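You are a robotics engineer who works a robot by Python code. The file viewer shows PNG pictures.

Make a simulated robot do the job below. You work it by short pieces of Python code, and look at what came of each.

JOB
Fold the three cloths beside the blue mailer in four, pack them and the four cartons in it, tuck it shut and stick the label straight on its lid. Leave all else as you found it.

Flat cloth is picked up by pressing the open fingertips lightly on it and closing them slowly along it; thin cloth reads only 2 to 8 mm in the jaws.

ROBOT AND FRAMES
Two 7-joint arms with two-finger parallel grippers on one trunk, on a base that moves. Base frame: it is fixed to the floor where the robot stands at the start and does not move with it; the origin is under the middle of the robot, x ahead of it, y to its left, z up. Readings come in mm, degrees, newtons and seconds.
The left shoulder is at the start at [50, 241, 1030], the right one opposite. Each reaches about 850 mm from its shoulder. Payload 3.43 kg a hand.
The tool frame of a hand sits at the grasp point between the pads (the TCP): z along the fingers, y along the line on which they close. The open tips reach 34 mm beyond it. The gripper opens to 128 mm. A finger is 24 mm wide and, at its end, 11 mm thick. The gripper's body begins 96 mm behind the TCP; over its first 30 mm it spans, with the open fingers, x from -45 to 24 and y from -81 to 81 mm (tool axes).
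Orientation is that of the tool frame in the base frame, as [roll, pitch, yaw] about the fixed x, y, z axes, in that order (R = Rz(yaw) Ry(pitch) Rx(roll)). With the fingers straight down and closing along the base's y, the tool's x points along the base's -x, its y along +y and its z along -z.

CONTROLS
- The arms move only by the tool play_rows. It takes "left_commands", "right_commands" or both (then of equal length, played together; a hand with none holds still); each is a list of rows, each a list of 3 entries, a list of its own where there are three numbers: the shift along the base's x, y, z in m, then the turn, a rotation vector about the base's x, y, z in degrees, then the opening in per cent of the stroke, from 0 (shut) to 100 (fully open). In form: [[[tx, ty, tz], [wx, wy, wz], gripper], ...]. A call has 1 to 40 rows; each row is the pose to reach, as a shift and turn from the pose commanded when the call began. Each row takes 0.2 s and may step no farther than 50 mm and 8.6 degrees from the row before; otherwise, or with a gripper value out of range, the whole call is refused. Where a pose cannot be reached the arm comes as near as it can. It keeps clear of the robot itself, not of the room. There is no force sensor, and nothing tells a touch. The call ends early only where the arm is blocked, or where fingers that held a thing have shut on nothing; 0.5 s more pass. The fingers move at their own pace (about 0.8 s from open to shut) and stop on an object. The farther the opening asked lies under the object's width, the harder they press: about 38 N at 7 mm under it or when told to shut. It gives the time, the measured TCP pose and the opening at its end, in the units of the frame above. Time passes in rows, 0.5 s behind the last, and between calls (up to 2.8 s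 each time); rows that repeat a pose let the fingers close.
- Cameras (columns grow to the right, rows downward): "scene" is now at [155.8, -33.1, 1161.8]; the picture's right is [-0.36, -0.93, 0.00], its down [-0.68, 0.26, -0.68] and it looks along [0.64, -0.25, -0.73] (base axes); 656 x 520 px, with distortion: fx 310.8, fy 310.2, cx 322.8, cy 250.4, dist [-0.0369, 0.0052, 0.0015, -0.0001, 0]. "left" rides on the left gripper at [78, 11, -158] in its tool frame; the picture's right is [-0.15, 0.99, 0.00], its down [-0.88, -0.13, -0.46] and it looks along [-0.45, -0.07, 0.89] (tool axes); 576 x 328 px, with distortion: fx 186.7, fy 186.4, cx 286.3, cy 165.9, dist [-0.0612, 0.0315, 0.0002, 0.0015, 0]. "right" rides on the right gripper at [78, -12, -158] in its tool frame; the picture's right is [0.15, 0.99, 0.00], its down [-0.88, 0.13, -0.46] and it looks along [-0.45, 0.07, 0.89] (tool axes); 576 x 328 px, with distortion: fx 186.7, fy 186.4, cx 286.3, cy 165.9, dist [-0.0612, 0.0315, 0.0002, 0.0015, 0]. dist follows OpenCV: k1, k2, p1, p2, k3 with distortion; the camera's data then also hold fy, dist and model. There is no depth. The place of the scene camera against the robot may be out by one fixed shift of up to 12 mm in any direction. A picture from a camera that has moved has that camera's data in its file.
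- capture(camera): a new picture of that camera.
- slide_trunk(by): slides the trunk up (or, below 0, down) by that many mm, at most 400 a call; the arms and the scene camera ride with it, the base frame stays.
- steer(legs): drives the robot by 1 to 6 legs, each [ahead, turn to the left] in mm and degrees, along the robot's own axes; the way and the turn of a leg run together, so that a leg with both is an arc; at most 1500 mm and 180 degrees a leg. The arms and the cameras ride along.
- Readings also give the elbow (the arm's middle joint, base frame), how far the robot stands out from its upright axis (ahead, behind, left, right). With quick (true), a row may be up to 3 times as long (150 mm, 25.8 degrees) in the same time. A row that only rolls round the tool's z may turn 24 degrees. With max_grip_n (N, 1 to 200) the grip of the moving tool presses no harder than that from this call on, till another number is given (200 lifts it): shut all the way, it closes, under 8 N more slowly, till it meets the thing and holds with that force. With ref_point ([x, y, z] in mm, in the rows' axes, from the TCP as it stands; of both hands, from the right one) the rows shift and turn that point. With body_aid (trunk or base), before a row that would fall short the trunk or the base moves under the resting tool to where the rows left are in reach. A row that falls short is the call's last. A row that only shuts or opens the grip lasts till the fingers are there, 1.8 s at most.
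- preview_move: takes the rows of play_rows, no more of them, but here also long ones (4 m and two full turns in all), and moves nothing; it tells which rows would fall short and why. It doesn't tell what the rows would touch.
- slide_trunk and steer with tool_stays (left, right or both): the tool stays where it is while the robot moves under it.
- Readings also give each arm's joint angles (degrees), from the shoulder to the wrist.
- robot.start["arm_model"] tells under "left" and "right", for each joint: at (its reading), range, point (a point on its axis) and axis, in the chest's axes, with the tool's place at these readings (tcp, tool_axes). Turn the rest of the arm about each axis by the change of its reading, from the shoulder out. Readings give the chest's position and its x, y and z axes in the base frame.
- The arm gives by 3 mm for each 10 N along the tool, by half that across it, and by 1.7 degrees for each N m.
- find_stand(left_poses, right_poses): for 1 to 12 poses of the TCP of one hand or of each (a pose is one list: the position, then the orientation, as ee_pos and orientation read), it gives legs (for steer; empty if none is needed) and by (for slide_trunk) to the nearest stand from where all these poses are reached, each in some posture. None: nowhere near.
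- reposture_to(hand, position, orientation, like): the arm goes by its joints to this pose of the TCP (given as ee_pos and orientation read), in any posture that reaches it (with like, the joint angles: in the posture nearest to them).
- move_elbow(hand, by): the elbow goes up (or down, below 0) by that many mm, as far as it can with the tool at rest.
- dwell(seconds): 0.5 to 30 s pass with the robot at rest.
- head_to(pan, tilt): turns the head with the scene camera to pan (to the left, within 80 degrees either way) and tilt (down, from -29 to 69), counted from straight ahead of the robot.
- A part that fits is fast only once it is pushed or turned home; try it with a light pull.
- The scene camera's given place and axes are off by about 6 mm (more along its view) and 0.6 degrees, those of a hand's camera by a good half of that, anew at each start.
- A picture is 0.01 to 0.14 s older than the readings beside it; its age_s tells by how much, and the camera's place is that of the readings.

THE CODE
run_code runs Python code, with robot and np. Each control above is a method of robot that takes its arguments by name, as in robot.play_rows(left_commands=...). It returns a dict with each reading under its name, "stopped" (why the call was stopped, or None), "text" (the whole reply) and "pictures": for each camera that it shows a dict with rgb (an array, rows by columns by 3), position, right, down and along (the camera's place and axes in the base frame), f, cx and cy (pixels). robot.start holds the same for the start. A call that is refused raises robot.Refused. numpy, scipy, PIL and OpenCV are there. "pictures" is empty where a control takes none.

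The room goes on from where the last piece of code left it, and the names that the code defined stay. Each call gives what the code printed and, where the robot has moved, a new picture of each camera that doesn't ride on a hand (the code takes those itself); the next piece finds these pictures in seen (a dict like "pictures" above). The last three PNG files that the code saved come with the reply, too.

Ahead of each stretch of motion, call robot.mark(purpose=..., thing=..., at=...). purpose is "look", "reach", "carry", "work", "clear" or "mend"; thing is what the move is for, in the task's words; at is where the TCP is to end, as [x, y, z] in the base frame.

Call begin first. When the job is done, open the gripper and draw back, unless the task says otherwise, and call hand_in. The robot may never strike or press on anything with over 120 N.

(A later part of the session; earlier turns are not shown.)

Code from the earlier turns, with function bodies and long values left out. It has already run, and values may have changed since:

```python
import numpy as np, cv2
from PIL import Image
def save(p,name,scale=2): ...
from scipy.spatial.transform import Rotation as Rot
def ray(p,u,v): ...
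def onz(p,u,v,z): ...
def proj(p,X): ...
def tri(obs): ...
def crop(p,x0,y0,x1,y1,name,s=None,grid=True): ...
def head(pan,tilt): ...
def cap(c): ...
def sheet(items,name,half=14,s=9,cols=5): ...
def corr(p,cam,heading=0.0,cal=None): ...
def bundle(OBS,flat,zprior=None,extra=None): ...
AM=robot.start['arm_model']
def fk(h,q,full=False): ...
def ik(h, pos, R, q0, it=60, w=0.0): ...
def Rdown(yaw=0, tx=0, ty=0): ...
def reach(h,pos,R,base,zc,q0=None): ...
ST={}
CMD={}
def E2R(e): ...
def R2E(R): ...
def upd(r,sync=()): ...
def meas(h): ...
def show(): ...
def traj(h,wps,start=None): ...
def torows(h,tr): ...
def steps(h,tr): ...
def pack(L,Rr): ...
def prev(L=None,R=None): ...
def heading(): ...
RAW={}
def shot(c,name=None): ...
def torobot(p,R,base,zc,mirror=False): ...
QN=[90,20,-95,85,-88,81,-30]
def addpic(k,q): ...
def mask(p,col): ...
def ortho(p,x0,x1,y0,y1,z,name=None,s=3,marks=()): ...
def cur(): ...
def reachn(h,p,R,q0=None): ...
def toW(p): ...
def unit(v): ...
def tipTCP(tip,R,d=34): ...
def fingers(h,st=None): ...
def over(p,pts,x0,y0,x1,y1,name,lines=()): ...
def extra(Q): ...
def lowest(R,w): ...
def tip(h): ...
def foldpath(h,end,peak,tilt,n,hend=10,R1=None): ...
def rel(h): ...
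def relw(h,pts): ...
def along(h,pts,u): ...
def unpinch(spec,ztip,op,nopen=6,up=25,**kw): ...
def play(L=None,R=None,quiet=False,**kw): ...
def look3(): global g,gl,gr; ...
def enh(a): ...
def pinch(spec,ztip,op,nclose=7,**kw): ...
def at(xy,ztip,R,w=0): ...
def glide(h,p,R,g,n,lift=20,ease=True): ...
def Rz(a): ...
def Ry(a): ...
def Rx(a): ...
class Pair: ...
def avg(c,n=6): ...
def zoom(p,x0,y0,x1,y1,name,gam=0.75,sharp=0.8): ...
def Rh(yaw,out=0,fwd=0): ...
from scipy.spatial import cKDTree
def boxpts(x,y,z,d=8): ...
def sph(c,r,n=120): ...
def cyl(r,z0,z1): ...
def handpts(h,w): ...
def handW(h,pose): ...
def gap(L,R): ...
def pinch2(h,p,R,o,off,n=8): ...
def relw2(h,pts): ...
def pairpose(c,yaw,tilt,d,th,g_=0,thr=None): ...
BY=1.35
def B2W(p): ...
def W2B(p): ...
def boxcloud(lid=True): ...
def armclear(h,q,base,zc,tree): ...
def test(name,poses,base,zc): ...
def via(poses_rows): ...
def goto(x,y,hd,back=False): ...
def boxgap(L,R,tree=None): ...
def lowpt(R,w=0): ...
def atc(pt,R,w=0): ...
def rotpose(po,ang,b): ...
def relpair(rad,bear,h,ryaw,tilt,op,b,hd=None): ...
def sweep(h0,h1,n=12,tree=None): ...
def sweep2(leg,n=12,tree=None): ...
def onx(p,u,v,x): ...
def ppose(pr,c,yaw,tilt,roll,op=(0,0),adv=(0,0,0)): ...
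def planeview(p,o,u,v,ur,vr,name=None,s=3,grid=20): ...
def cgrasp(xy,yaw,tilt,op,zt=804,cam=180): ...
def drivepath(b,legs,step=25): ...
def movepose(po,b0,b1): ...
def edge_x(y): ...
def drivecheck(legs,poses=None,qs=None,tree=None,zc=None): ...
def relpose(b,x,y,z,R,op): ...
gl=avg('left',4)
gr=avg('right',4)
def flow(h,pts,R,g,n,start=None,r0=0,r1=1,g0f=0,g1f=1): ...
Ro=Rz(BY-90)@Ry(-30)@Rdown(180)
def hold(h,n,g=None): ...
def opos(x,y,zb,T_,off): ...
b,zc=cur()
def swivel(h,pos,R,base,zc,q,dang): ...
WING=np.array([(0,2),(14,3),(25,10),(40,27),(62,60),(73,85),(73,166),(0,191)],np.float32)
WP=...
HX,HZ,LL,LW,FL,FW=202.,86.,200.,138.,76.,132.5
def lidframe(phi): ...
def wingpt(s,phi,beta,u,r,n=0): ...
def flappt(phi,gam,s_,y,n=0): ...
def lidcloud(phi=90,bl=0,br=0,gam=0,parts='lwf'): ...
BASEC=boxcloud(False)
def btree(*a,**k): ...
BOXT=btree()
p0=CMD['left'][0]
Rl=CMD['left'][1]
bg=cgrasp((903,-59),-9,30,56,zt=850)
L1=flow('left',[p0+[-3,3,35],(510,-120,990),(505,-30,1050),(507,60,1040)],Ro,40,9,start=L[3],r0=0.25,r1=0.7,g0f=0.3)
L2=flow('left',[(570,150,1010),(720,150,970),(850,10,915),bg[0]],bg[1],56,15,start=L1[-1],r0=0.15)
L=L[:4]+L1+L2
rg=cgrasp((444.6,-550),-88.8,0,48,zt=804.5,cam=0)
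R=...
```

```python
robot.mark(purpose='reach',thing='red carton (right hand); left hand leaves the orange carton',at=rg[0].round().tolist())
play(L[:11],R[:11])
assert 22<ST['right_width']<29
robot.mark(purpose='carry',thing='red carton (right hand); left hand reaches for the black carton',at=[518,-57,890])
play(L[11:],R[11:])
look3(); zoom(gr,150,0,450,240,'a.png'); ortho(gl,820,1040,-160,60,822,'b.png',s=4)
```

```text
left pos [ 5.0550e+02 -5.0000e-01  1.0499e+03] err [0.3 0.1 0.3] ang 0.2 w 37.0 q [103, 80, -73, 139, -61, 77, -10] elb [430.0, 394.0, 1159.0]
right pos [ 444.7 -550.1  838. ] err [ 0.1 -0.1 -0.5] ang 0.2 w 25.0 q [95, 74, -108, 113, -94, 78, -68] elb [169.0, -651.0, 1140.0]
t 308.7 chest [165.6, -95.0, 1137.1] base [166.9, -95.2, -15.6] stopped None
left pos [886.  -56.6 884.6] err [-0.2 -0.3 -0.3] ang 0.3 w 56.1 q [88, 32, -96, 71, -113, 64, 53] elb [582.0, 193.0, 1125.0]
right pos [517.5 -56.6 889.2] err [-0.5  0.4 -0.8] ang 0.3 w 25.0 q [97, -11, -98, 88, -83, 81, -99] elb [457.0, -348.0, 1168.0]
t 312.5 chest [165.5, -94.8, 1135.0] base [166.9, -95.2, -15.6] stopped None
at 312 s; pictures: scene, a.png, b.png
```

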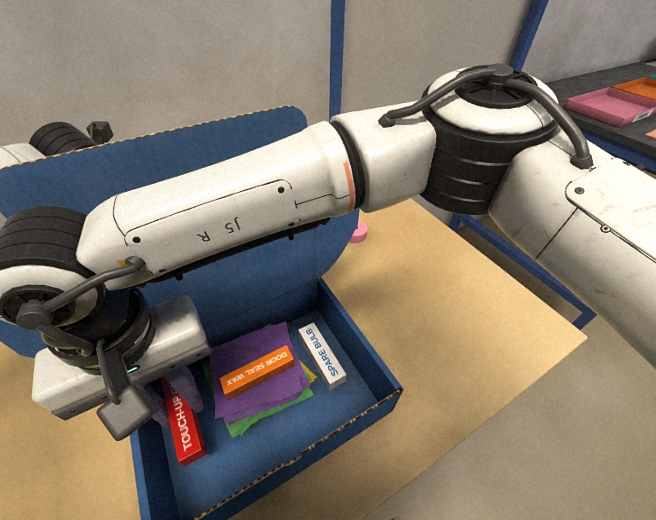

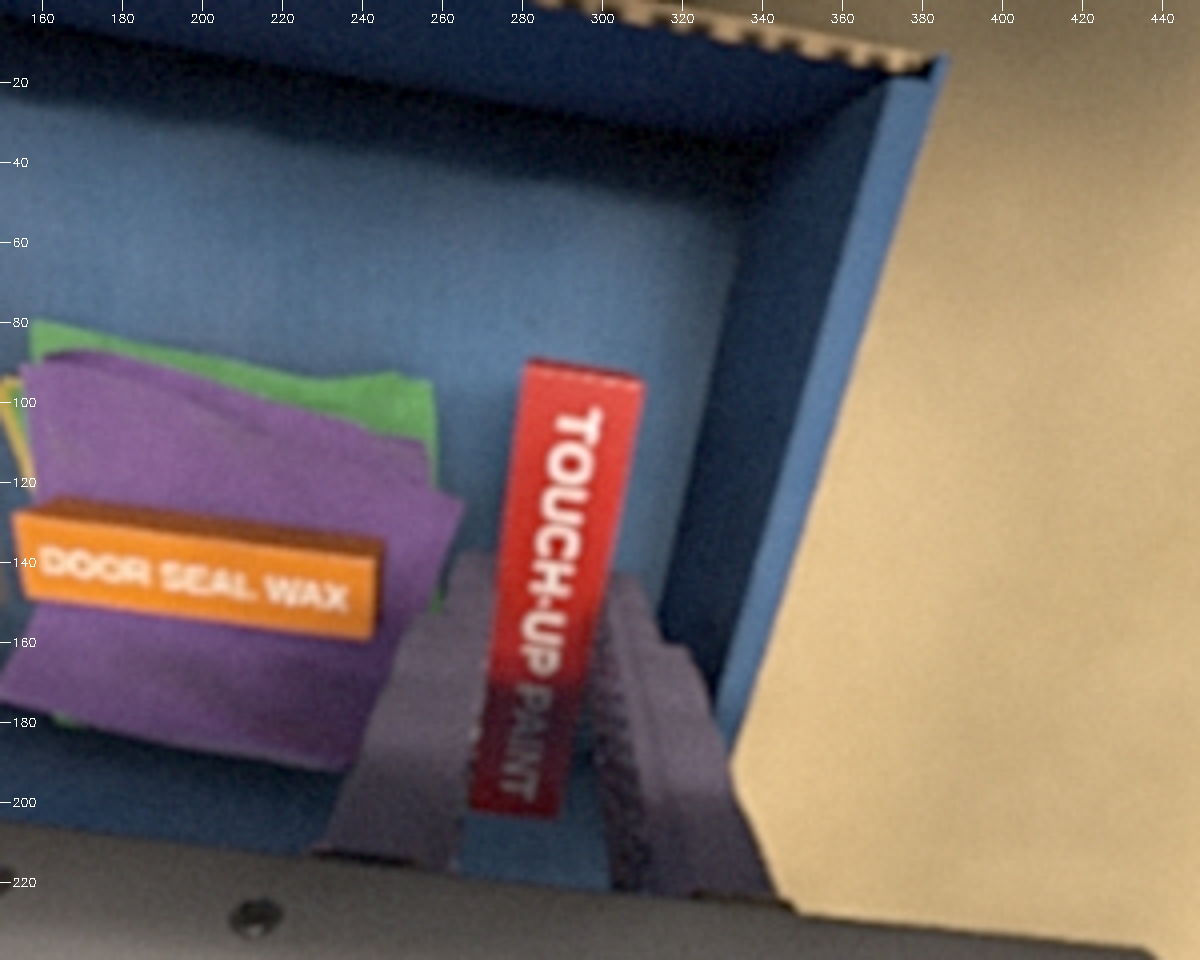

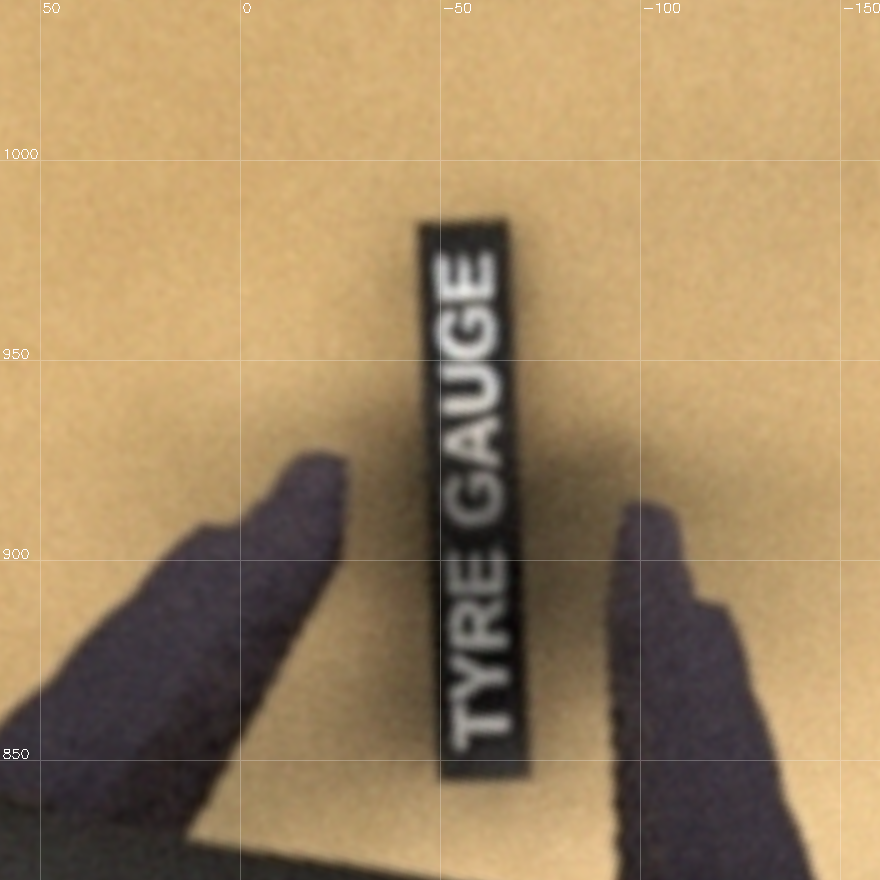

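```python
b,zc=cur()
print('now',armclear('left',np.array(ST['left_joint angles']),b,zc,BOXT))
for yw in (-9,-4,2): test(str(yw),(cgrasp((908,-58.6),yw,30,50,zt=806),None),b,zc)
bg=cgrasp((908,-58.6),-5,30,48,zt=806)
L=traj('left',[(bg[0],bg[1],48,4),(bg[0],bg[1],0,1),(None,None,0,6)])
R=traj('right',[((520,-56,848),None,0,3),((520,-56,842),None,0,1),(None,None,32,1),(None,None,32,2),((520,-57,890),None,32,2),((512,-90,950),None,32,2)])
R[4]=(R[4][0],R[4][1],32)
print(boxgap(L,R))
robot.mark(purpose='carry',thing='red carton (right hand); left hand grips the black carton',at=[520,-56,842])
play(L,R)
look3(); zoom(gr,150,0,450,240,'a.png'); zoom(gl,150,0,450,240,'b.png')
```

```text
now 37
-9         | l [83, 31, -95, 68, -116, 59, 53] e0/0 arm19 hand119 ch528
-4         | l [84, 29, -97, 67, -117, 61, 59] e0/0 arm14 hand117 ch520
2          | l [85, 27, -98, 65, -118, 64, 66] e0/0 arm11 hand117 ch521
[[115, 117, 117, 117, 117, 117, 117, 117, 117, 117, 117], [21, 21, 21, 21, 5, 5, 5, 5, 7, 23, 37]]
left pos [891.3 -56.7 841.2] err [0.2 0.4 0.3] ang 0.2 w 23.3 q [84, 30, -97, 67, -116, 61, 57] elb [583.0, 179.0, 1104.0]
right pos [511.6 -90.2 950.2] err [-0.4 -0.2  0.2] ang 0.3 w 31.9 q [102, -4, -92, 94, -78, 86, -100] elb [449.0, -385.0, 1200.0]
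t 317.0 chest [165.6, -94.9, 1134.9] base [166.9, -95.2, -15.6] stopped None
at 317 s; pictures: scene, a.png, b.png
```

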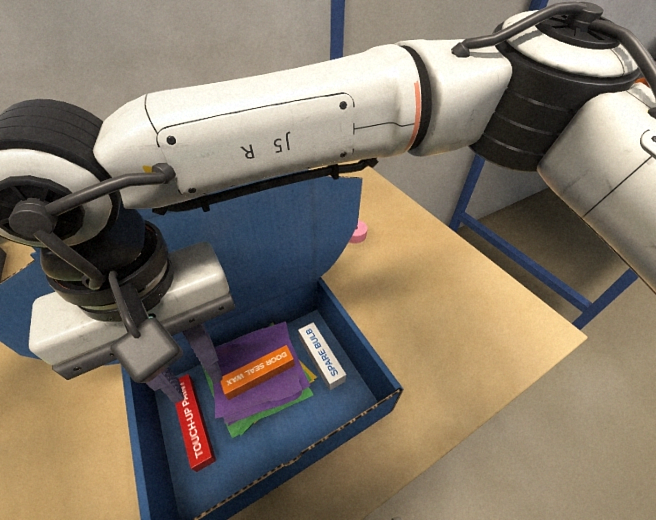

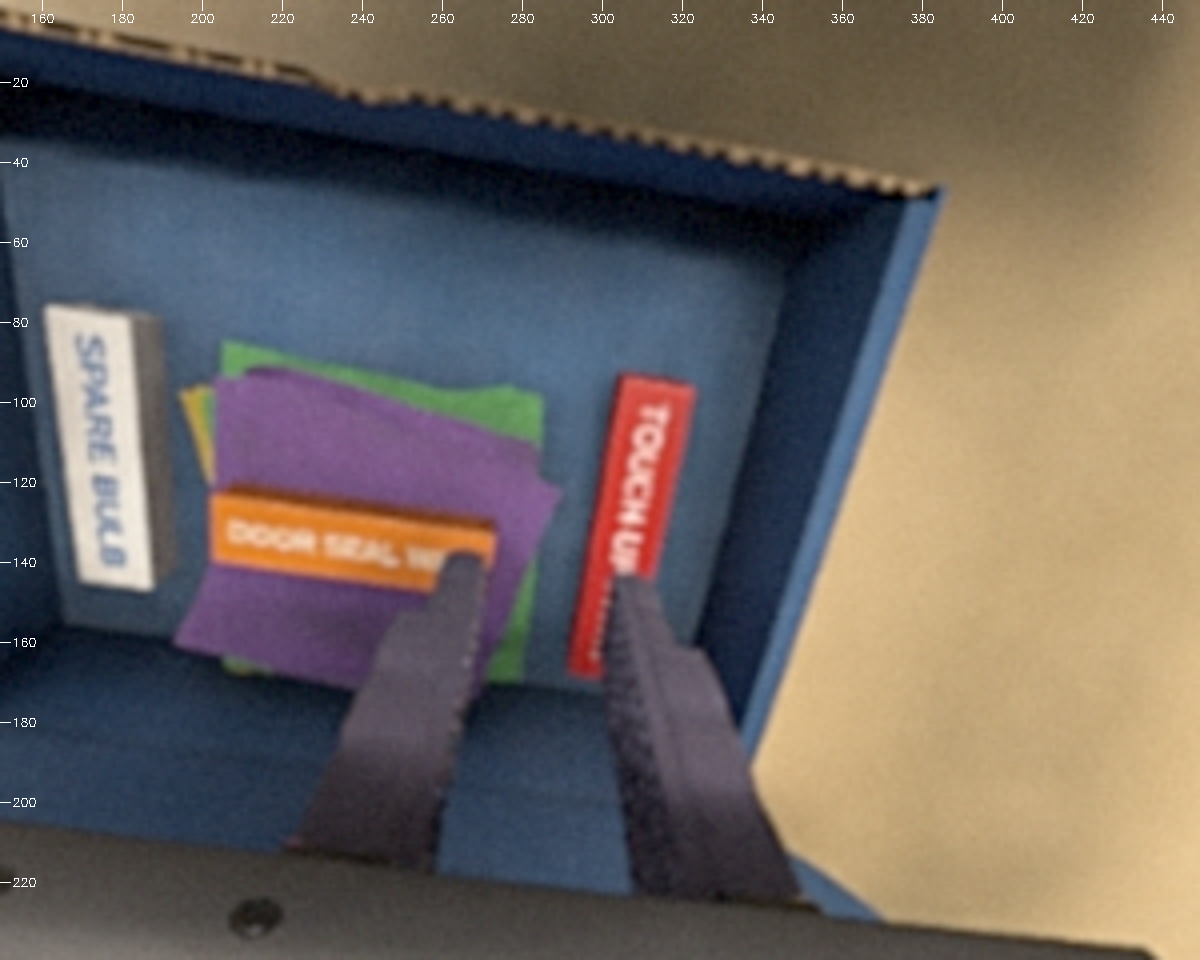

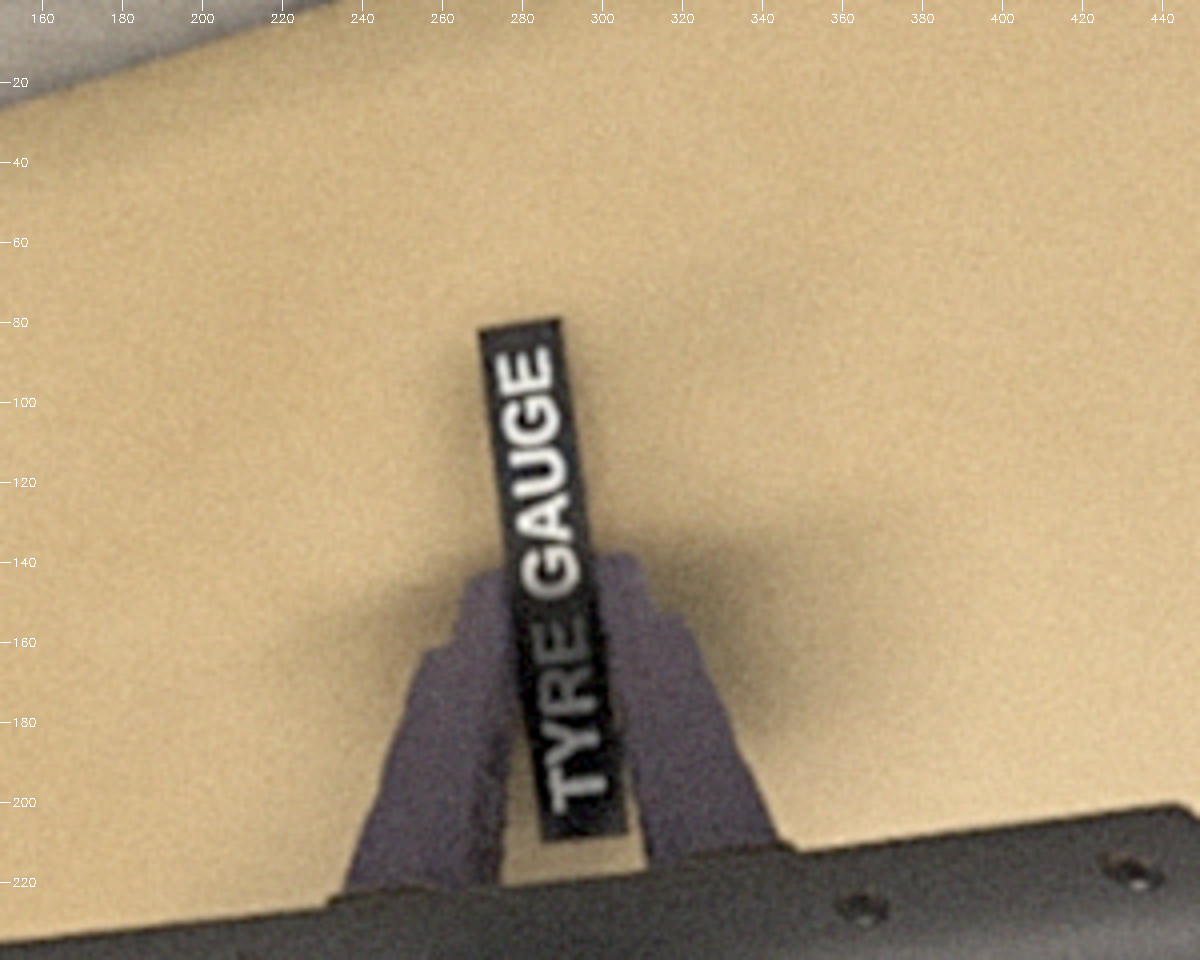

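```python
g=avg('scene',4)
zoom(g,180,300,350,450,'a.png',gam=0.6)
print(tri([(gr,202,124.5),(g,292,359)]),tri([(gr,273.5,132.5),(g,225,389)]))
b,zc=cur()
Tb=Rz(BY)@Ry(-4)@Rz(-BY); Rb2=Tb@Ro
pe=opos(492,-157,820,Tb,(0,23.8,40.9)); print(pe)
L=flow('left',[(880,-45,890),(800,70,945),(690,165,985),(570,160,1020),(505,70,1055)],Ro,0,17,r0=0.05)
L+=flow('left',[(500,-30,1060),(495,-115,1000),pe+[0,0,45],pe+[0,0,6]],Rb2,0,11,start=L[-1],r0=0.5,r1=0.9)
rw=((470,-400,1060),Rdown(60))
R=flow('right',[(495,-200,1010),rw[0]],rw[1],30,14)
print(boxgap(L,R),gap(L,R)); prev(L,R)
for i in range(0,len(L),2): test(str(i),(L[i],R[min(i,len(R)-1)]),b,zc)
```

```text
(array([ 523. , -209. ,  843.7]), [0.4, 0.4]) (array([ 514.5, -108.9,  862.4]), [4.1, 4.1])
[ 488.58702974 -133.27382311  860.80036966]
[[114, 109, 103, 99, 98, 87, 70, 78, 82, 87, 91, 75, 78, 74, 67, 70, 75, 76, 72, 45, 25, 26, 29, 33, 38, 41, 42, 42], [42, 47, 50, 53, 56, 56, 56, 63, 74, 80, 91, 101, 106, 112]] [165, 172, 184, 208, 243, 275, 313, 356, 396, 421, 440, 461, 481, 484, 458, 431, 405, 382, 355, 324, 292, 259, 229, 215, 206, 207, 213, 221]
rows 28 {'left': (np.float64(47.4), np.float64(5.2)), 'right': (np.float64(28.9), np.float64(4.2))}
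right hand would fall short: row 13, 14, 15, 16, 17, 18, 19, 20, 21, 22, 23, 24, 25, 26, 27, 28 (row 13: joint 6, 7 at its end (1 is at the shoulder); short by 13.0 mm and 3.0 degrees; another posture of the arm reaches the last pose; with body_aid the robot looks for a place from which the rows are in reach)
0          | l [86, 32, -96, 70, -115, 63, 57] e0/0 arm28 hand114 ch519 | r [107, -1, -95, 96, -73, 83, -105] e0/0 arm48 hand42 ch235
2          | l [88, 41, -92, 80, -111, 64, 44] e0/0 arm56 hand103 ch564 | r [110, 5, -94, 101, -71, 85, -115] e0/0 arm66 hand50 ch246
4          | l [88, 56, -87, 93, -105, 65, 30] e0/0 arm90 hand98 ch999 | r [112, 14, -92, 107, -69, 87, -126] e0/0 arm89 hand56 ch259
6          | l [87, 72, -82, 103, -95, 66, 11] e0/0 arm131 hand70 ch999 | r [112, 24, -90, 111, -68, 91, -139] e0/0 arm103 hand56 ch276
8          | l [87, 88, -79, 111, -82, 68, -9] e0/0 arm180 hand82 ch999 | r [112, 33, -87, 114, -67, 96, -153] e0/0 arm124 hand74 ch282
10         | l [89, 99, -75, 121, -73, 73, -20] e0/0 arm211 hand91 ch999 | r [110, 42, -84, 115, -68, 101, -167] e0/0 arm141 hand91 ch287
12         | l [90, 108, -70, 129, -63, 79, -29] e0/0 arm239 hand78 ch999 | r [95, 45, -64, 115, -74, 114, -171] e4/7 arm168 hand106 ch295
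14         | l [93, 105, -66, 134, -57, 83, -29] e0/0 arm236 hand67 ch999 | r [92, 47, -60, 114, -74, 114, -171] e15/14 arm180 hand112 ch303
16         | l [98, 94, -67, 137, -54, 84, -24] e0/0 arm201 hand75 ch999 | r [92, 47, -60, 114, -74, 114, -171] e15/14 arm180 hand112 ch303
18         | l [102, 83, -69, 138, -57, 81, -12] e0/0 arm168 hand72 ch265 | r [92, 47, -60, 114, -74, 114, -171] e15/14 arm180 hand112 ch303
20         | l [104, 69, -72, 138, -64, 76, 1] e0/0 arm131 hand25 ch211 | r [92, 47, -60, 114, -74, 114, -171] e15/14 arm180 hand112 ch303
22         | l [98, 55, -78, 138, -80, 69, 13] e0/0 arm78 hand29 ch219 | r [92, 47, -60, 114, -74, 114, -171] e15/14 arm180 hand112 ch303
24         | l [89, 50, -84, 141, -99, 66, 20] e0/0 arm73 hand38 ch216 | r [92, 47, -60, 114, -74, 114, -171] e15/14 arm180 hand112 ch303
26         | l [78, 48, -88, 141, -116, 65, 21] e0/0 arm59 hand42 ch212 | r [92, 47, -60, 114, -74, 114, -171] e15/14 arm180 hand112 ch303
at 317 s; pictures: scene, a.png
```

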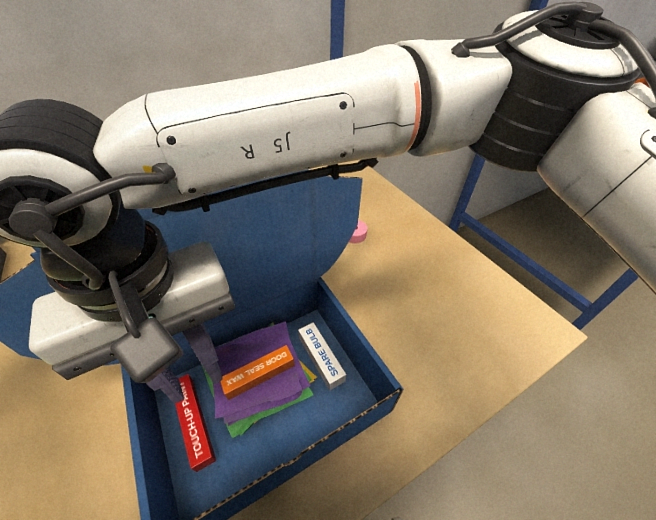

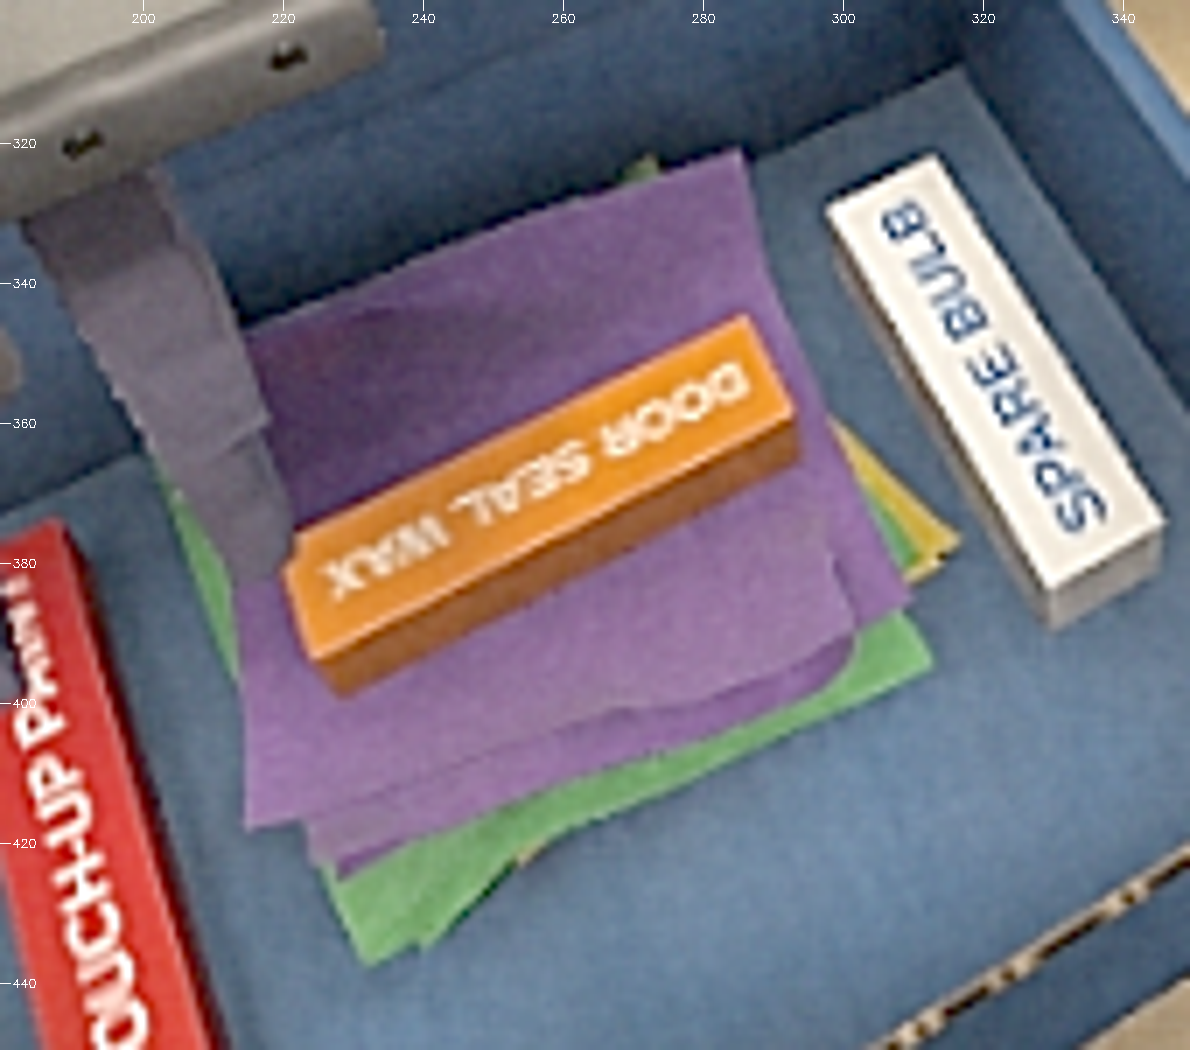

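```python
pe=opos(494,-157,818,Tb,(0,23.8,40.9)); print(pe)
L=flow('left',[(880,-45,890),(800,70,945),(690,165,985),(570,160,1020),(505,70,1055)],Ro,0,17,r0=0.05)
L+=flow('left',[(500,-30,1060),(496,-115,1000),pe+[0,0,45],pe+[0,0,8]],Rb2,0,11,start=L[-1],r0=0.5,r1=0.9)
L+=traj('left',[(pe,Rb2,0,1)],start=L[-1])
rw=((480,-420,1080),Rdown(-95))
R=flow('right',[(495,-200,1010),rw[0]],rw[1],30,15)
print(boxgap(L,R)); prev(L,R)
robot.mark(purpose='carry',thing='black carton',at=pe.round().tolist())
play(L,R)
look3(); zoom(gl,150,0,450,240,'a.png')
```

```text
[ 490.58702974 -133.27382311  858.80036966]
[[114, 109, 103, 99, 98, 87, 70, 78, 82, 87, 91, 75, 78, 74, 67, 70, 75, 76, 72, 45, 25, 26, 29, 32, 36, 39, 40, 40, 40], [42, 47, 49, 48, 45, 43, 42, 41, 41, 44, 57, 66, 84, 102, 109]]
rows 29 {'left': (np.float64(47.4), np.float64(5.2)), 'right': (np.float64(29.1), np.float64(6.4))}
every row is in reach
left pos [ 490.7 -133.1  858.2] err [ 0.1  0.2 -0.6] ang 0.2 w 23.3 q [84, 48, -103, 139, -121, 55, 25] elb [551.0, 272.0, 1109.0]
right pos [ 479.9 -419.8 1079.9] err [-0.1  0.2 -0.1] ang 0.3 w 29.0 q [121, 51, -94, 109, -65, 103, -40] elb [259.0, -610.0, 1242.0]
t 323.2 chest [165.6, -94.9, 1135.4] base [166.9, -95.2, -15.6] stopped None
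at 323 s; pictures: scene, a.png
```

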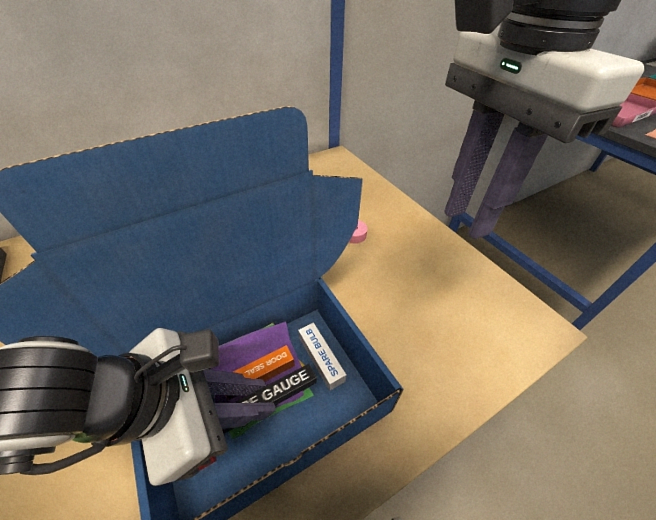

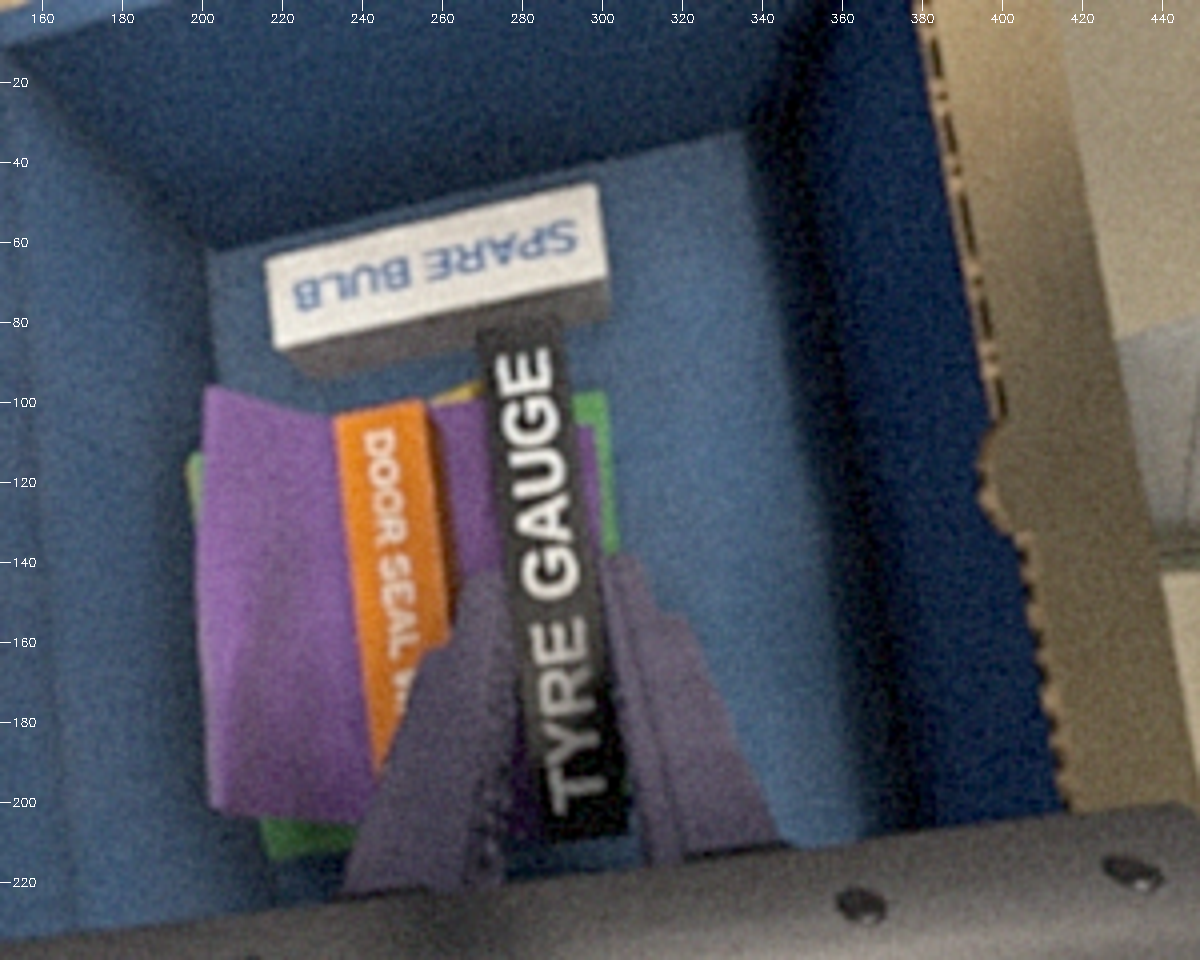

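```python
RB=Rz(BY)
def wingpose(s,phi,beta,op,u=45,r=188):
    er,en=lidframe(phi); B=np.radians(beta); d=np.cos(B)*np.array([0,s,0.])+np.sin(B)*en
    z=-er; x=-d; R=np.column_stack([x,np.cross(z,x),z])
    return (B2W(wingpt(s,phi,beta,np.array(u*1.),np.array(r*1.))[None])[0],RB@R,op)
def flappose(phi,gam,op,y=-65,s_=56,lean=45,back=0,side=-1):
    er,en=lidframe(phi); G=np.radians(gam); d=np.cos(G)*er+np.sin(G)*en; a=np.radians(lean); ey=np.array([0,side,0.])
    z=-(np.cos(a)*d+np.sin(a)*ey); x=np.sin(a)*d-np.cos(a)*ey; R=np.column_stack([x,np.cross(z,x),z])
    t=flappt(phi,gam,np.array(s_*1.),np.array(y*1.))
    return (B2W((t-(34+back)*z)[None])[0],RB@R,op)
BT0=BOXT
for bb,z_ in (((73,-82,0),1230),((73,-82,0),1180)):
    print(bb,z_)
    for be in (0,65,130):
        BOXT=cKDTree(np.vstack([BASEC,lidcloud(90,be,be,0,'lf')])); test(f'wing{be}',(wingpose(1,90,be,3),wingpose(-1,90,be,3)),bb,z_)
    test('pre',(wingpose(1,90,0,30,r=230),wingpose(-1,90,0,30,r=230)),bb,z_)
    BOXT=cKDTree(np.vstack([BASEC,lidcloud(50,95,95,0,'lf')])); test(f'tilt50',(wingpose(1,50,95,3),wingpose(-1,50,95,3)),bb,z_)
    for ga in (0,40,80,112):
        BOXT=cKDTree(np.vstack([BASEC,lidcloud(90,95,95,ga,'lw')])); test(f'flap{ga}',(None,flappose(90,ga,3)),bb,z_)
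BOXT=BT0
```

```text
(73, -82, 0) 1230
wing0      | l [106, 23, -100, 78, -75, 89, -35] e0/0 arm113 hand28 ch448 | r [106, 41, -100, 81, -78, 92, -52] e0/0 arm114 hand28 ch496
wing65     | l [107, 23, -100, 87, -74, 88, 39] e0/0 arm106 hand25 ch429 | r [107, 43, -100, 93, -77, 91, 22] e0/0 arm107 hand25 ch437
wing130    | l [107, 14, -100, 80, -72, 87, 105] e0/0 arm106 hand8 ch424 | r [108, 36, -101, 90, -76, 90, 91] e0/0 arm108 hand8 ch442
pre        | l [111, 22, -101, 75, -70, 92, -36] e0/0 arm152 hand36 ch448 | r [111, 39, -102, 78, -74, 95, -53] e0/0 arm147 hand36 ch496
tilt50     | l [100, 16, -109, 138, -129, 95, 131] e0/0 arm104 hand16 ch164 | r [78, 66, -93, 143, -145, 87, 94] e68/10 arm67 hand16 ch177
flap0      | r [94, 47, -77, 77, -52, 82, -58] e0/0 arm227 hand48 ch512
flap40     | r [82, 73, -72, 120, -73, 45, -67] e0/0 arm225 hand48 ch439
flap80     | r [6, 76, -24, 133, -121, 4, -73] e0/0 arm178 hand39 ch410
flap112    | r [0, 58, -31, 115, -155, -28, -83] e0/0 arm107 hand13 ch413
(73, -82, 0) 1180
wing0      | l [112, 21, -101, 75, -70, 93, -37] e0/0 arm109 hand28 ch448 | r [112, 39, -102, 77, -74, 96, -54] e0/0 arm110 hand28 ch496
wing65     | l [114, 22, -100, 84, -68, 91, 37] e0/0 arm114 hand25 ch429 | r [114, 42, -102, 90, -72, 95, 20] e0/0 arm105 hand25 ch437
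wing130    | l [114, 13, -101, 76, -67, 91, 103] e0/0 arm110 hand8 ch424 | r [114, 35, -102, 87, -70, 93, 90] e0/0 arm104 hand8 ch442
pre        | l [117, 20, -102, 70, -65, 96, -39] e0/0 arm155 hand36 ch448 | r [118, 37, -104, 73, -70, 99, -56] e0/0 arm154 hand36 ch496
tilt50     | l [111, 17, -105, 139, -117, 92, 130] e0/0 arm106 hand16 ch164 | r [91, 66, -91, 143, -129, 88, 93] e72/12 arm68 hand16 ch177
flap0      | r [101, 45, -78, 72, -49, 87, -56] e0/0 arm228 hand48 ch512
flap40     | r [88, 71, -69, 117, -70, 51, -63] e0/0 arm225 hand48 ch439
flap80     | r [21, 83, -31, 136, -129, 6, -55] e0/0 arm179 hand39 ch410
flap112    | r [-5, 76, -88, 143, -163, 114, -1] e619/152 arm259 hand13 ch413
at 323 s; pictures: none, as the robot has not moved
```

```python
def chain(h,poses,bb,z_,q0=None):
    q=np.array(QN if q0 is None else q0,float); out=[]
    for po in poses:
        q,e_,a_=reach(h,po[0],po[1],bb,z_,q); out.append((q.astype(int).tolist(),e_,a_))
    return out
bb=(73,-82,0)
for h,side in (('right',-1),('left',1)):
  for lean in (0,20,45):
    for z_ in (1200,):
        print(h,lean,z_)
        c=chain(h,[flappose(90,ga,3,y=side*60,lean=lean,side=side) for ga in range(0,113,8)],bb,z_)
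        for k in (0,4,7,10,12,14): print('   ',k*8,c[k])
```

```text
right 0 1200
    0 ([121, 19, -103, 65, -63, 100, -47], np.float64(0.0), np.float64(0.0))
    32 ([122, 39, -95, 114, -92, 85, -15], np.float64(0.0), np.float64(0.0))
    56 ([119, 42, -101, 140, -125, 87, 10], np.float64(0.0), np.float64(0.0))
    80 ([130, 14, -141, 143, -159, 101, 58], np.float64(42.6), np.float64(7.0))
    96 ([124, -21, -146, 143, -150, 114, 95], np.float64(75.7), np.float64(14.5))
    112 ([108, -22, -146, 130, -145, 114, 102], np.float64(109.3), np.float64(36.5))
right 20 1200
    0 ([113, 33, -92, 70, -59, 93, -49], np.float64(0.0), np.float64(0.0))
    32 ([109, 55, -82, 117, -88, 73, -31], np.float64(0.0), np.float64(0.0))
    56 ([92, 65, -77, 142, -126, 65, -16], np.float64(0.0), np.float64(0.0))
    80 ([5, 42, -19, 143, -163, 60, -49], np.float64(82.0), np.float64(14.4))
    96 ([-19, -1, -3, 143, -144, 34, -122], np.float64(5.4), np.float64(0.6))
    112 ([-17, 26, -17, 128, -126, -11, -136], np.float64(0.0), np.float64(0.0))
right 45 1200
    0 ([98, 45, -78, 75, -51, 85, -56], np.float64(0.0), np.float64(0.0))
    32 ([88, 66, -69, 111, -67, 57, -61], np.float64(0.0), np.float64(0.0))
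    56 ([72, 79, -65, 130, -86, 31, -67], np.float64(0.0), np.float64(0.0))
    80 ([8, 75, -19, 136, -118, 10, -73], np.float64(0.0), np.float64(0.0))
    96 ([10, 75, -36, 131, -107, -13, -104], np.float64(0.0), np.float64(0.0))
    112 ([28, 71, -64, 120, -121, -34, -108], np.float64(0.0), np.float64(0.0))
left 0 1200
    0 ([118, -4, -99, 44, -63, 102, -40], np.float64(0.0), np.float64(0.0))
    32 ([125, 11, -98, 98, -88, 83, -2], np.float64(0.0), np.float64(0.0))
    56 ([129, 6, -106, 120, -113, 85, 29], np.float64(0.0), np.float64(0.0))
    80 ([130, -15, -122, 127, -131, 99, 60], np.float64(0.0), np.float64(0.0))
    96 ([117, -22, -135, 121, -141, 114, 69], np.float64(19.8), np.float64(4.2))
    112 ([101, -22, -146, 109, -152, 114, 72], np.float64(76.0), np.float64(19.3))
left 20 1200
    0 ([112, 14, -89, 64, -62, 88, -35], np.float64(0.0), np.float64(0.0))
    32 ([114, 29, -88, 110, -95, 71, -8], np.float64(0.0), np.float64(0.0))
    56 ([113, 28, -97, 133, -132, 75, 17], np.float64(0.0), np.float64(0.0))
    80 ([127, 2, -132, 140, -163, 91, 57], np.float64(0.7), np.float64(0.2))
    96 ([124, -22, -146, 133, -163, 111, 77], np.float64(7.5), np.float64(2.2))
    112 ([108, -22, -146, 121, -163, 114, 75], np.float64(36.6), np.float64(22.0))
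left 45 1200
    0 ([96, 31, -75, 79, -60, 73, -39], np.float64(0.0), np.float64(0.0))
    32 ([94, 45, -76, 115, -91, 52, -28], np.float64(0.0), np.float64(0.0))
    56 ([74, 48, -67, 133, -132, 51, -20], np.float64(0.0), np.float64(0.0))
    80 ([13, 16, -25, 139, -152, 57, -80], np.float64(0.0), np.float64(0.0))
    96 ([-3, 9, -20, 134, -141, 37, -118], np.float64(0.0), np.float64(0.0))
    112 ([3, 27, -34, 123, -127, 2, -133], np.float64(0.0), np.float64(0.0))
at 323 s; pictures: none, as the robot has not moved
```

```python
p0=CMD['left'][0]
L=hold('left',3,30); L+=flow('left',[p0+[-1,0,45],(492,-115,990),(500,-70,1095)],Rdown(76),30,9,start=L[-1],r0=0.25)
print(boxgap(L,None)); prev(L,None)
robot.mark(purpose='clear',thing='black carton',at=L[-1][0].round().tolist())
play(L,None)
look3(); gpack=avg('scene',8); RAW['pack']=gpack; zoom(gpack,120,270,420,520,'a.png',gam=0.65)
drivecheck([[-97,15.6]])
```

```text
[[40, 40, 40, 40, 41, 39, 35, 32, 29, 25, 25, 35]]
rows 12 {'left': (np.float64(33.6), np.float64(4.9))}
every row is in reach
left pos [ 500.1  -69.9 1095.5] err [0.1 0.1 0.5] ang 0.2 w 30.2 q [120, 36, -82, 117, -57, 100, -2] elb [543.0, 220.0, 1267.0]
right pos [ 479.8 -419.8 1079.9] err [-0.2  0.2 -0.1] ang 0.3 w 29.0 q [121, 51, -94, 109, -65, 103, -40] elb [259.0, -610.0, 1242.0]
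t 326.3 chest [165.6, -94.9, 1134.7] base [166.9, -95.2, -15.6] stopped None
end [ 69.8 -81.5  -0.2] {'leftarm': (125, [166.0, -95.0, -16.0]), 'lefthand': (35, [166.0, -95.0, -16.0]), 'rightarm': (169, [102.0, -83.0, -5.0]), 'righthand': (70, [102.0, -83.0, -5.0]), 'body': (27, [166.0, -95.0, -16.0])}
at 326 s; pictures: scene, a.png
```

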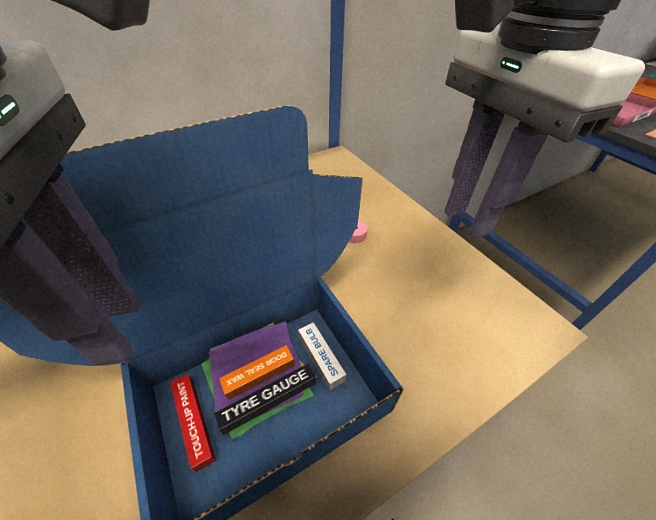

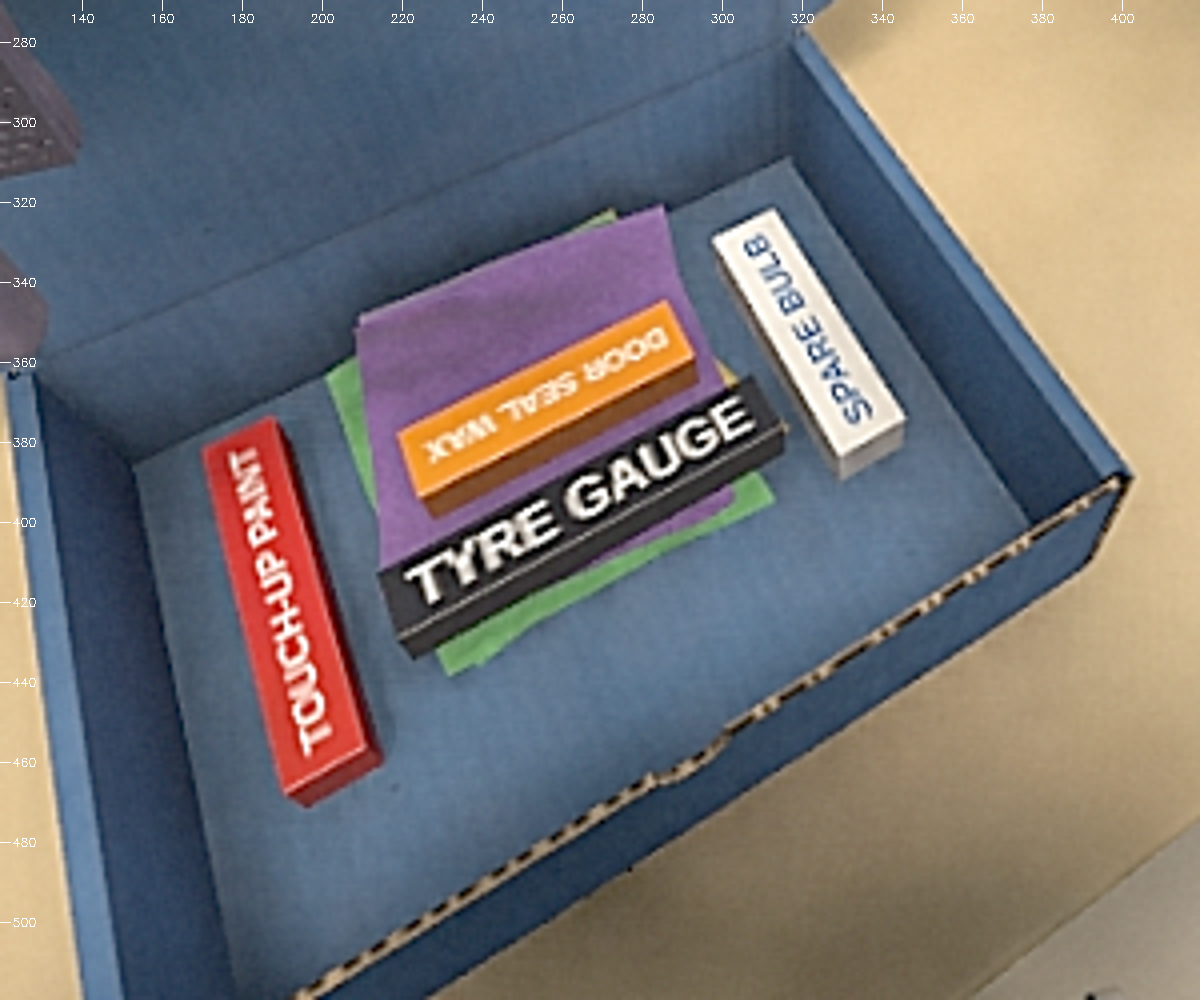

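```python
robot.mark(purpose='reach',thing='lid wings of the mailer',at=[385,33,1095])
r=robot.steer(legs=[[-97,15.6]]); upd(r,sync=('left','right')); show()
gl=avg('left',4);gr=avg('right',4);g=avg('scene',6); RAW['c0']=g; RAW['c0l']=gl; RAW['c0r']=gr
b,zc=cur()
for be in (0,65,130):
    BOXT=cKDTree(np.vstack([BASEC,lidcloud(90,be,be,0,'lf')])); test(f'wing{be}',(wingpose(1,90,be,3),wingpose(-1,90,be,3)),b,zc)
test('pre',(wingpose(1,90,0,30,r=230),wingpose(-1,90,0,30,r=230)),b,zc)
BOXT=BT0
def lidlines(phi=90,bl=0,br=0,gam=0):
    er,en=lidframe(phi); H=np.array([HX,0,HZ]); ls=[[H+[0,-LW,0],H+[0,-LW,0]+LL*er,H+[0,LW,0]+LL*er,H+[0,LW,0],H+[0,-LW,0]]]
    for s,be in((1,bl),(-1,br)): ls.append(wingpt(s,phi,be,WING[:,0].astype(float),WING[:,1].astype(float)))
    ls.append(flappt(phi,gam,np.array([0,FL,FL,0]),np.array([-FW,-FW,FW,FW])))
    ls+=[[(0,-149,0),(0,-149,85),(0,149,85),(0,149,0),(0,-149,0)],[(0,-149,85),(204,-149,85)],[(0,149,85),(204,149,85)]]
    return [B2W(np.array(l,float)) for l in ls]
over(g,[],100,60,520,480,'a.png',lines=lidlines())
over(gl,[],0,0,576,328,'b.png',lines=lidlines()); over(gr,[],0,0,576,328,'c.png',lines=lidlines())
```

```text
left pos [ 386.5   32.2 1094.8] err [0. 0. 0.] ang 0.0 w 30.2 q [120, 36, -82, 117, -57, 100, -2] elb [351.0, 323.0, 1267.0]
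right pos [ 459.8 -310.3 1080.1] err [0. 0. 0.] ang 0.0 w 29.0 q [121, 51, -94, 109, -65, 103, -41] elb [298.0, -553.0, 1241.0]
t 327.9 chest [70.5, -81.0, 1134.8] base [69.8, -79.1, -0.3] stopped None
wing0      | l [117, 19, -102, 70, -65, 97, -40] e0/0 arm108 hand28 ch450 | r [118, 36, -104, 72, -70, 100, -57] e0/0 arm113 hand28 ch499
wing65     | l [119, 20, -101, 79, -63, 95, 34] e0/0 arm110 hand25 ch431 | r [120, 39, -103, 84, -68, 99, 18] e0/0 arm111 hand25 ch440
wing130    | l [119, 11, -101, 71, -62, 94, 100] e0/0 arm112 hand8 ch426 | r [120, 32, -103, 82, -66, 97, 87] e0/0 arm110 hand8 ch445
pre        | l [121, 17, -103, 64, -62, 100, -42] e0/0 arm147 hand36 ch450 | r [122, 33, -106, 66, -66, 103, -59] e0/0 arm145 hand36 ch499
Traceback (most recent call last):
  File "code141", line 16, in <module>
    over(gl,[],0,0,576,328,'b.png',lines=lidlines()); over(gr,[],0,0,576,328,'c.png',lines=lidlines())
    ~~~~^^^^^^^^^^^^^^^^^^^^^^^^^^^^^^^^^^^^^^^^^^^^
  File "code20", line 13, in over
    cv2.polylines(a,[np.array([f(uv) for uv in proj(p,l)],np.int32)],False,(255,255,0),1)
                     ~~~~~~~~^^^^^^^^^^^^^^^^^^^^^^^^^^^^^^^^^^^^^^
OverflowError: Python integer 8789689406591 out of bounds for int32
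at 328 s; pictures: scene, a.png, b.png
```

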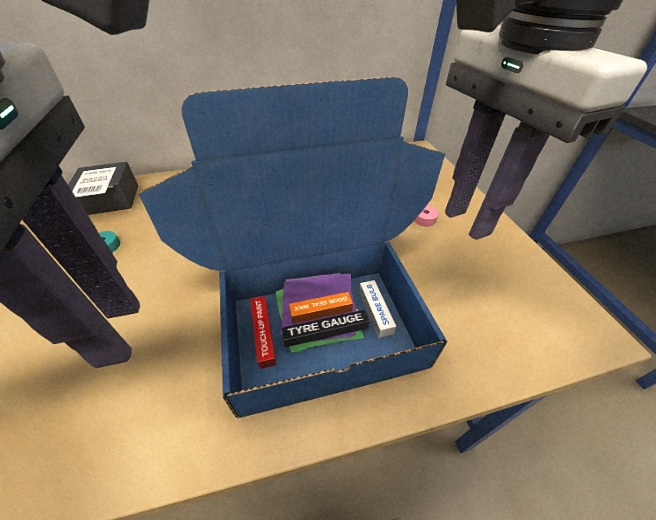

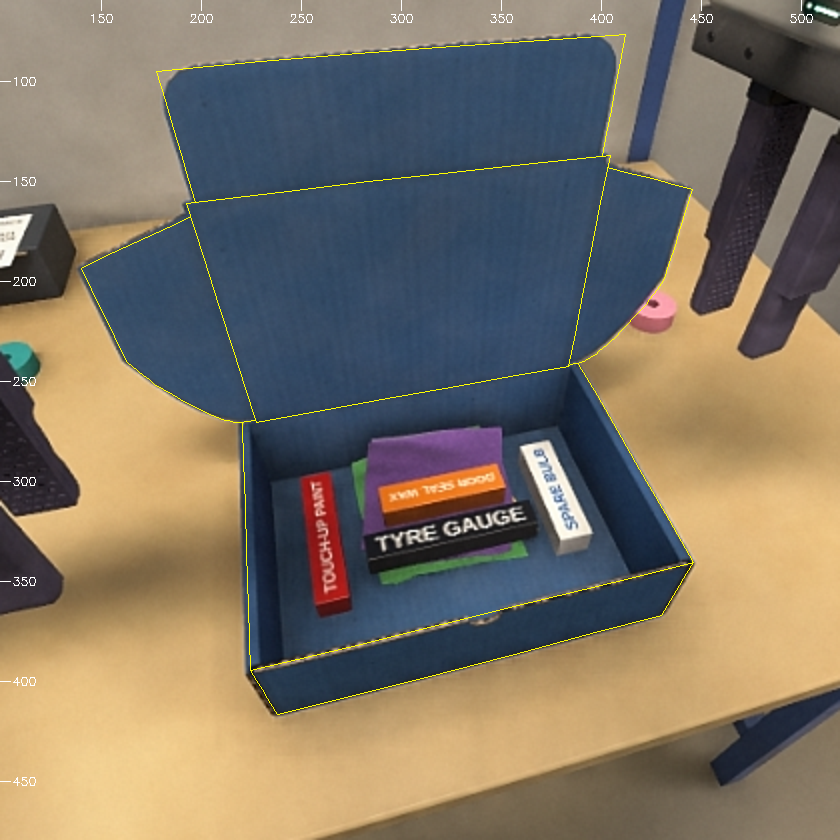

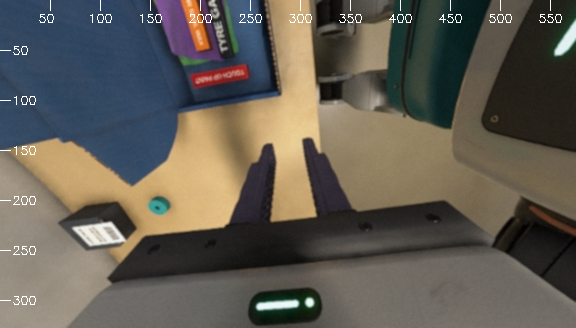

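```python
def over(p,pts,x0,y0,x1,y1,name,lines=(),gam=0.75):
    s=max(1,int(1100/max(x1-x0,y1-y0))); q=dict(p); q['rgb']=(255*(p['rgb']/255.)**gam).astype(np.uint8)
    crop(q,x0,y0,x1,y1,name,s=s); a=np.array(Image.open(name))
    f=lambda uv:(int((uv[0]-x0+.5)*s),int((uv[1]-y0+.5)*s))
    ok=lambda W:((np.array(W,float)-p['position'])@p['along']>0.45*np.linalg.norm(np.array(W,float)-p['position'],axis=-1))
    if len(pts):
        for uv,k in zip(proj(p,pts),ok(pts)):
            if k: cv2.circle(a,f(uv),3,(255,0,0),-1)
    for l in lines:
        l=np.array(l,float); l=np.vstack([np.linspace(l[i],l[i+1],12) for i in range(len(l)-1)]); k=ok(l); uv=proj(p,l)
        for i in range(len(l)-1):
            if k[i] and k[i+1]: cv2.line(a,f(uv[i]),f(uv[i+1]),(255,255,0),1)
    Image.fromarray(a).save(name)
wl=wingpose(1,90,0,30,r=228); wr=wingpose(-1,90,0,30,r=228)
L=flow('left',[wl[0]+[-70,0,8],wl[0]],wl[1],30,7); R=flow('right',[wr[0]+[-70,0,6],wr[0]],wr[1],30,7)
print(boxgap(L,R))
robot.mark(purpose='reach',thing='lid wings of the mailer',at=wl[0].round().tolist())
play(L,R)
gl=avg('left',4);gr=avg('right',4);g=avg('scene',4)
over(gl,[],160,0,420,240,'a.png',lines=lidlines()); over(gr,[],160,0,420,240,'b.png',lines=lidlines())
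```

```text
[[123, 99, 77, 63, 34, 18, 21], [65, 57, 55, 45, 24, 17, 21]]
left pos [ 597.7   30.7 1113.7] err [-0.6  0.4 -0.3] ang 0.4 w 30.2 q [117, 17, -96, 64, -67, 104, -41] elb [391.0, 232.0, 1272.0]
right pos [ 606.5 -335.  1113.7] err [-0.5  0.6 -0.3] ang 0.4 w 29.0 q [119, 33, -100, 66, -70, 105, -58] elb [356.0, -477.0, 1264.0]
t 329.7 chest [70.1, -81.1, 1134.7] base [69.4, -79.1, -0.3] stopped None
at 330 s; pictures: scene, a.png, b.png
```

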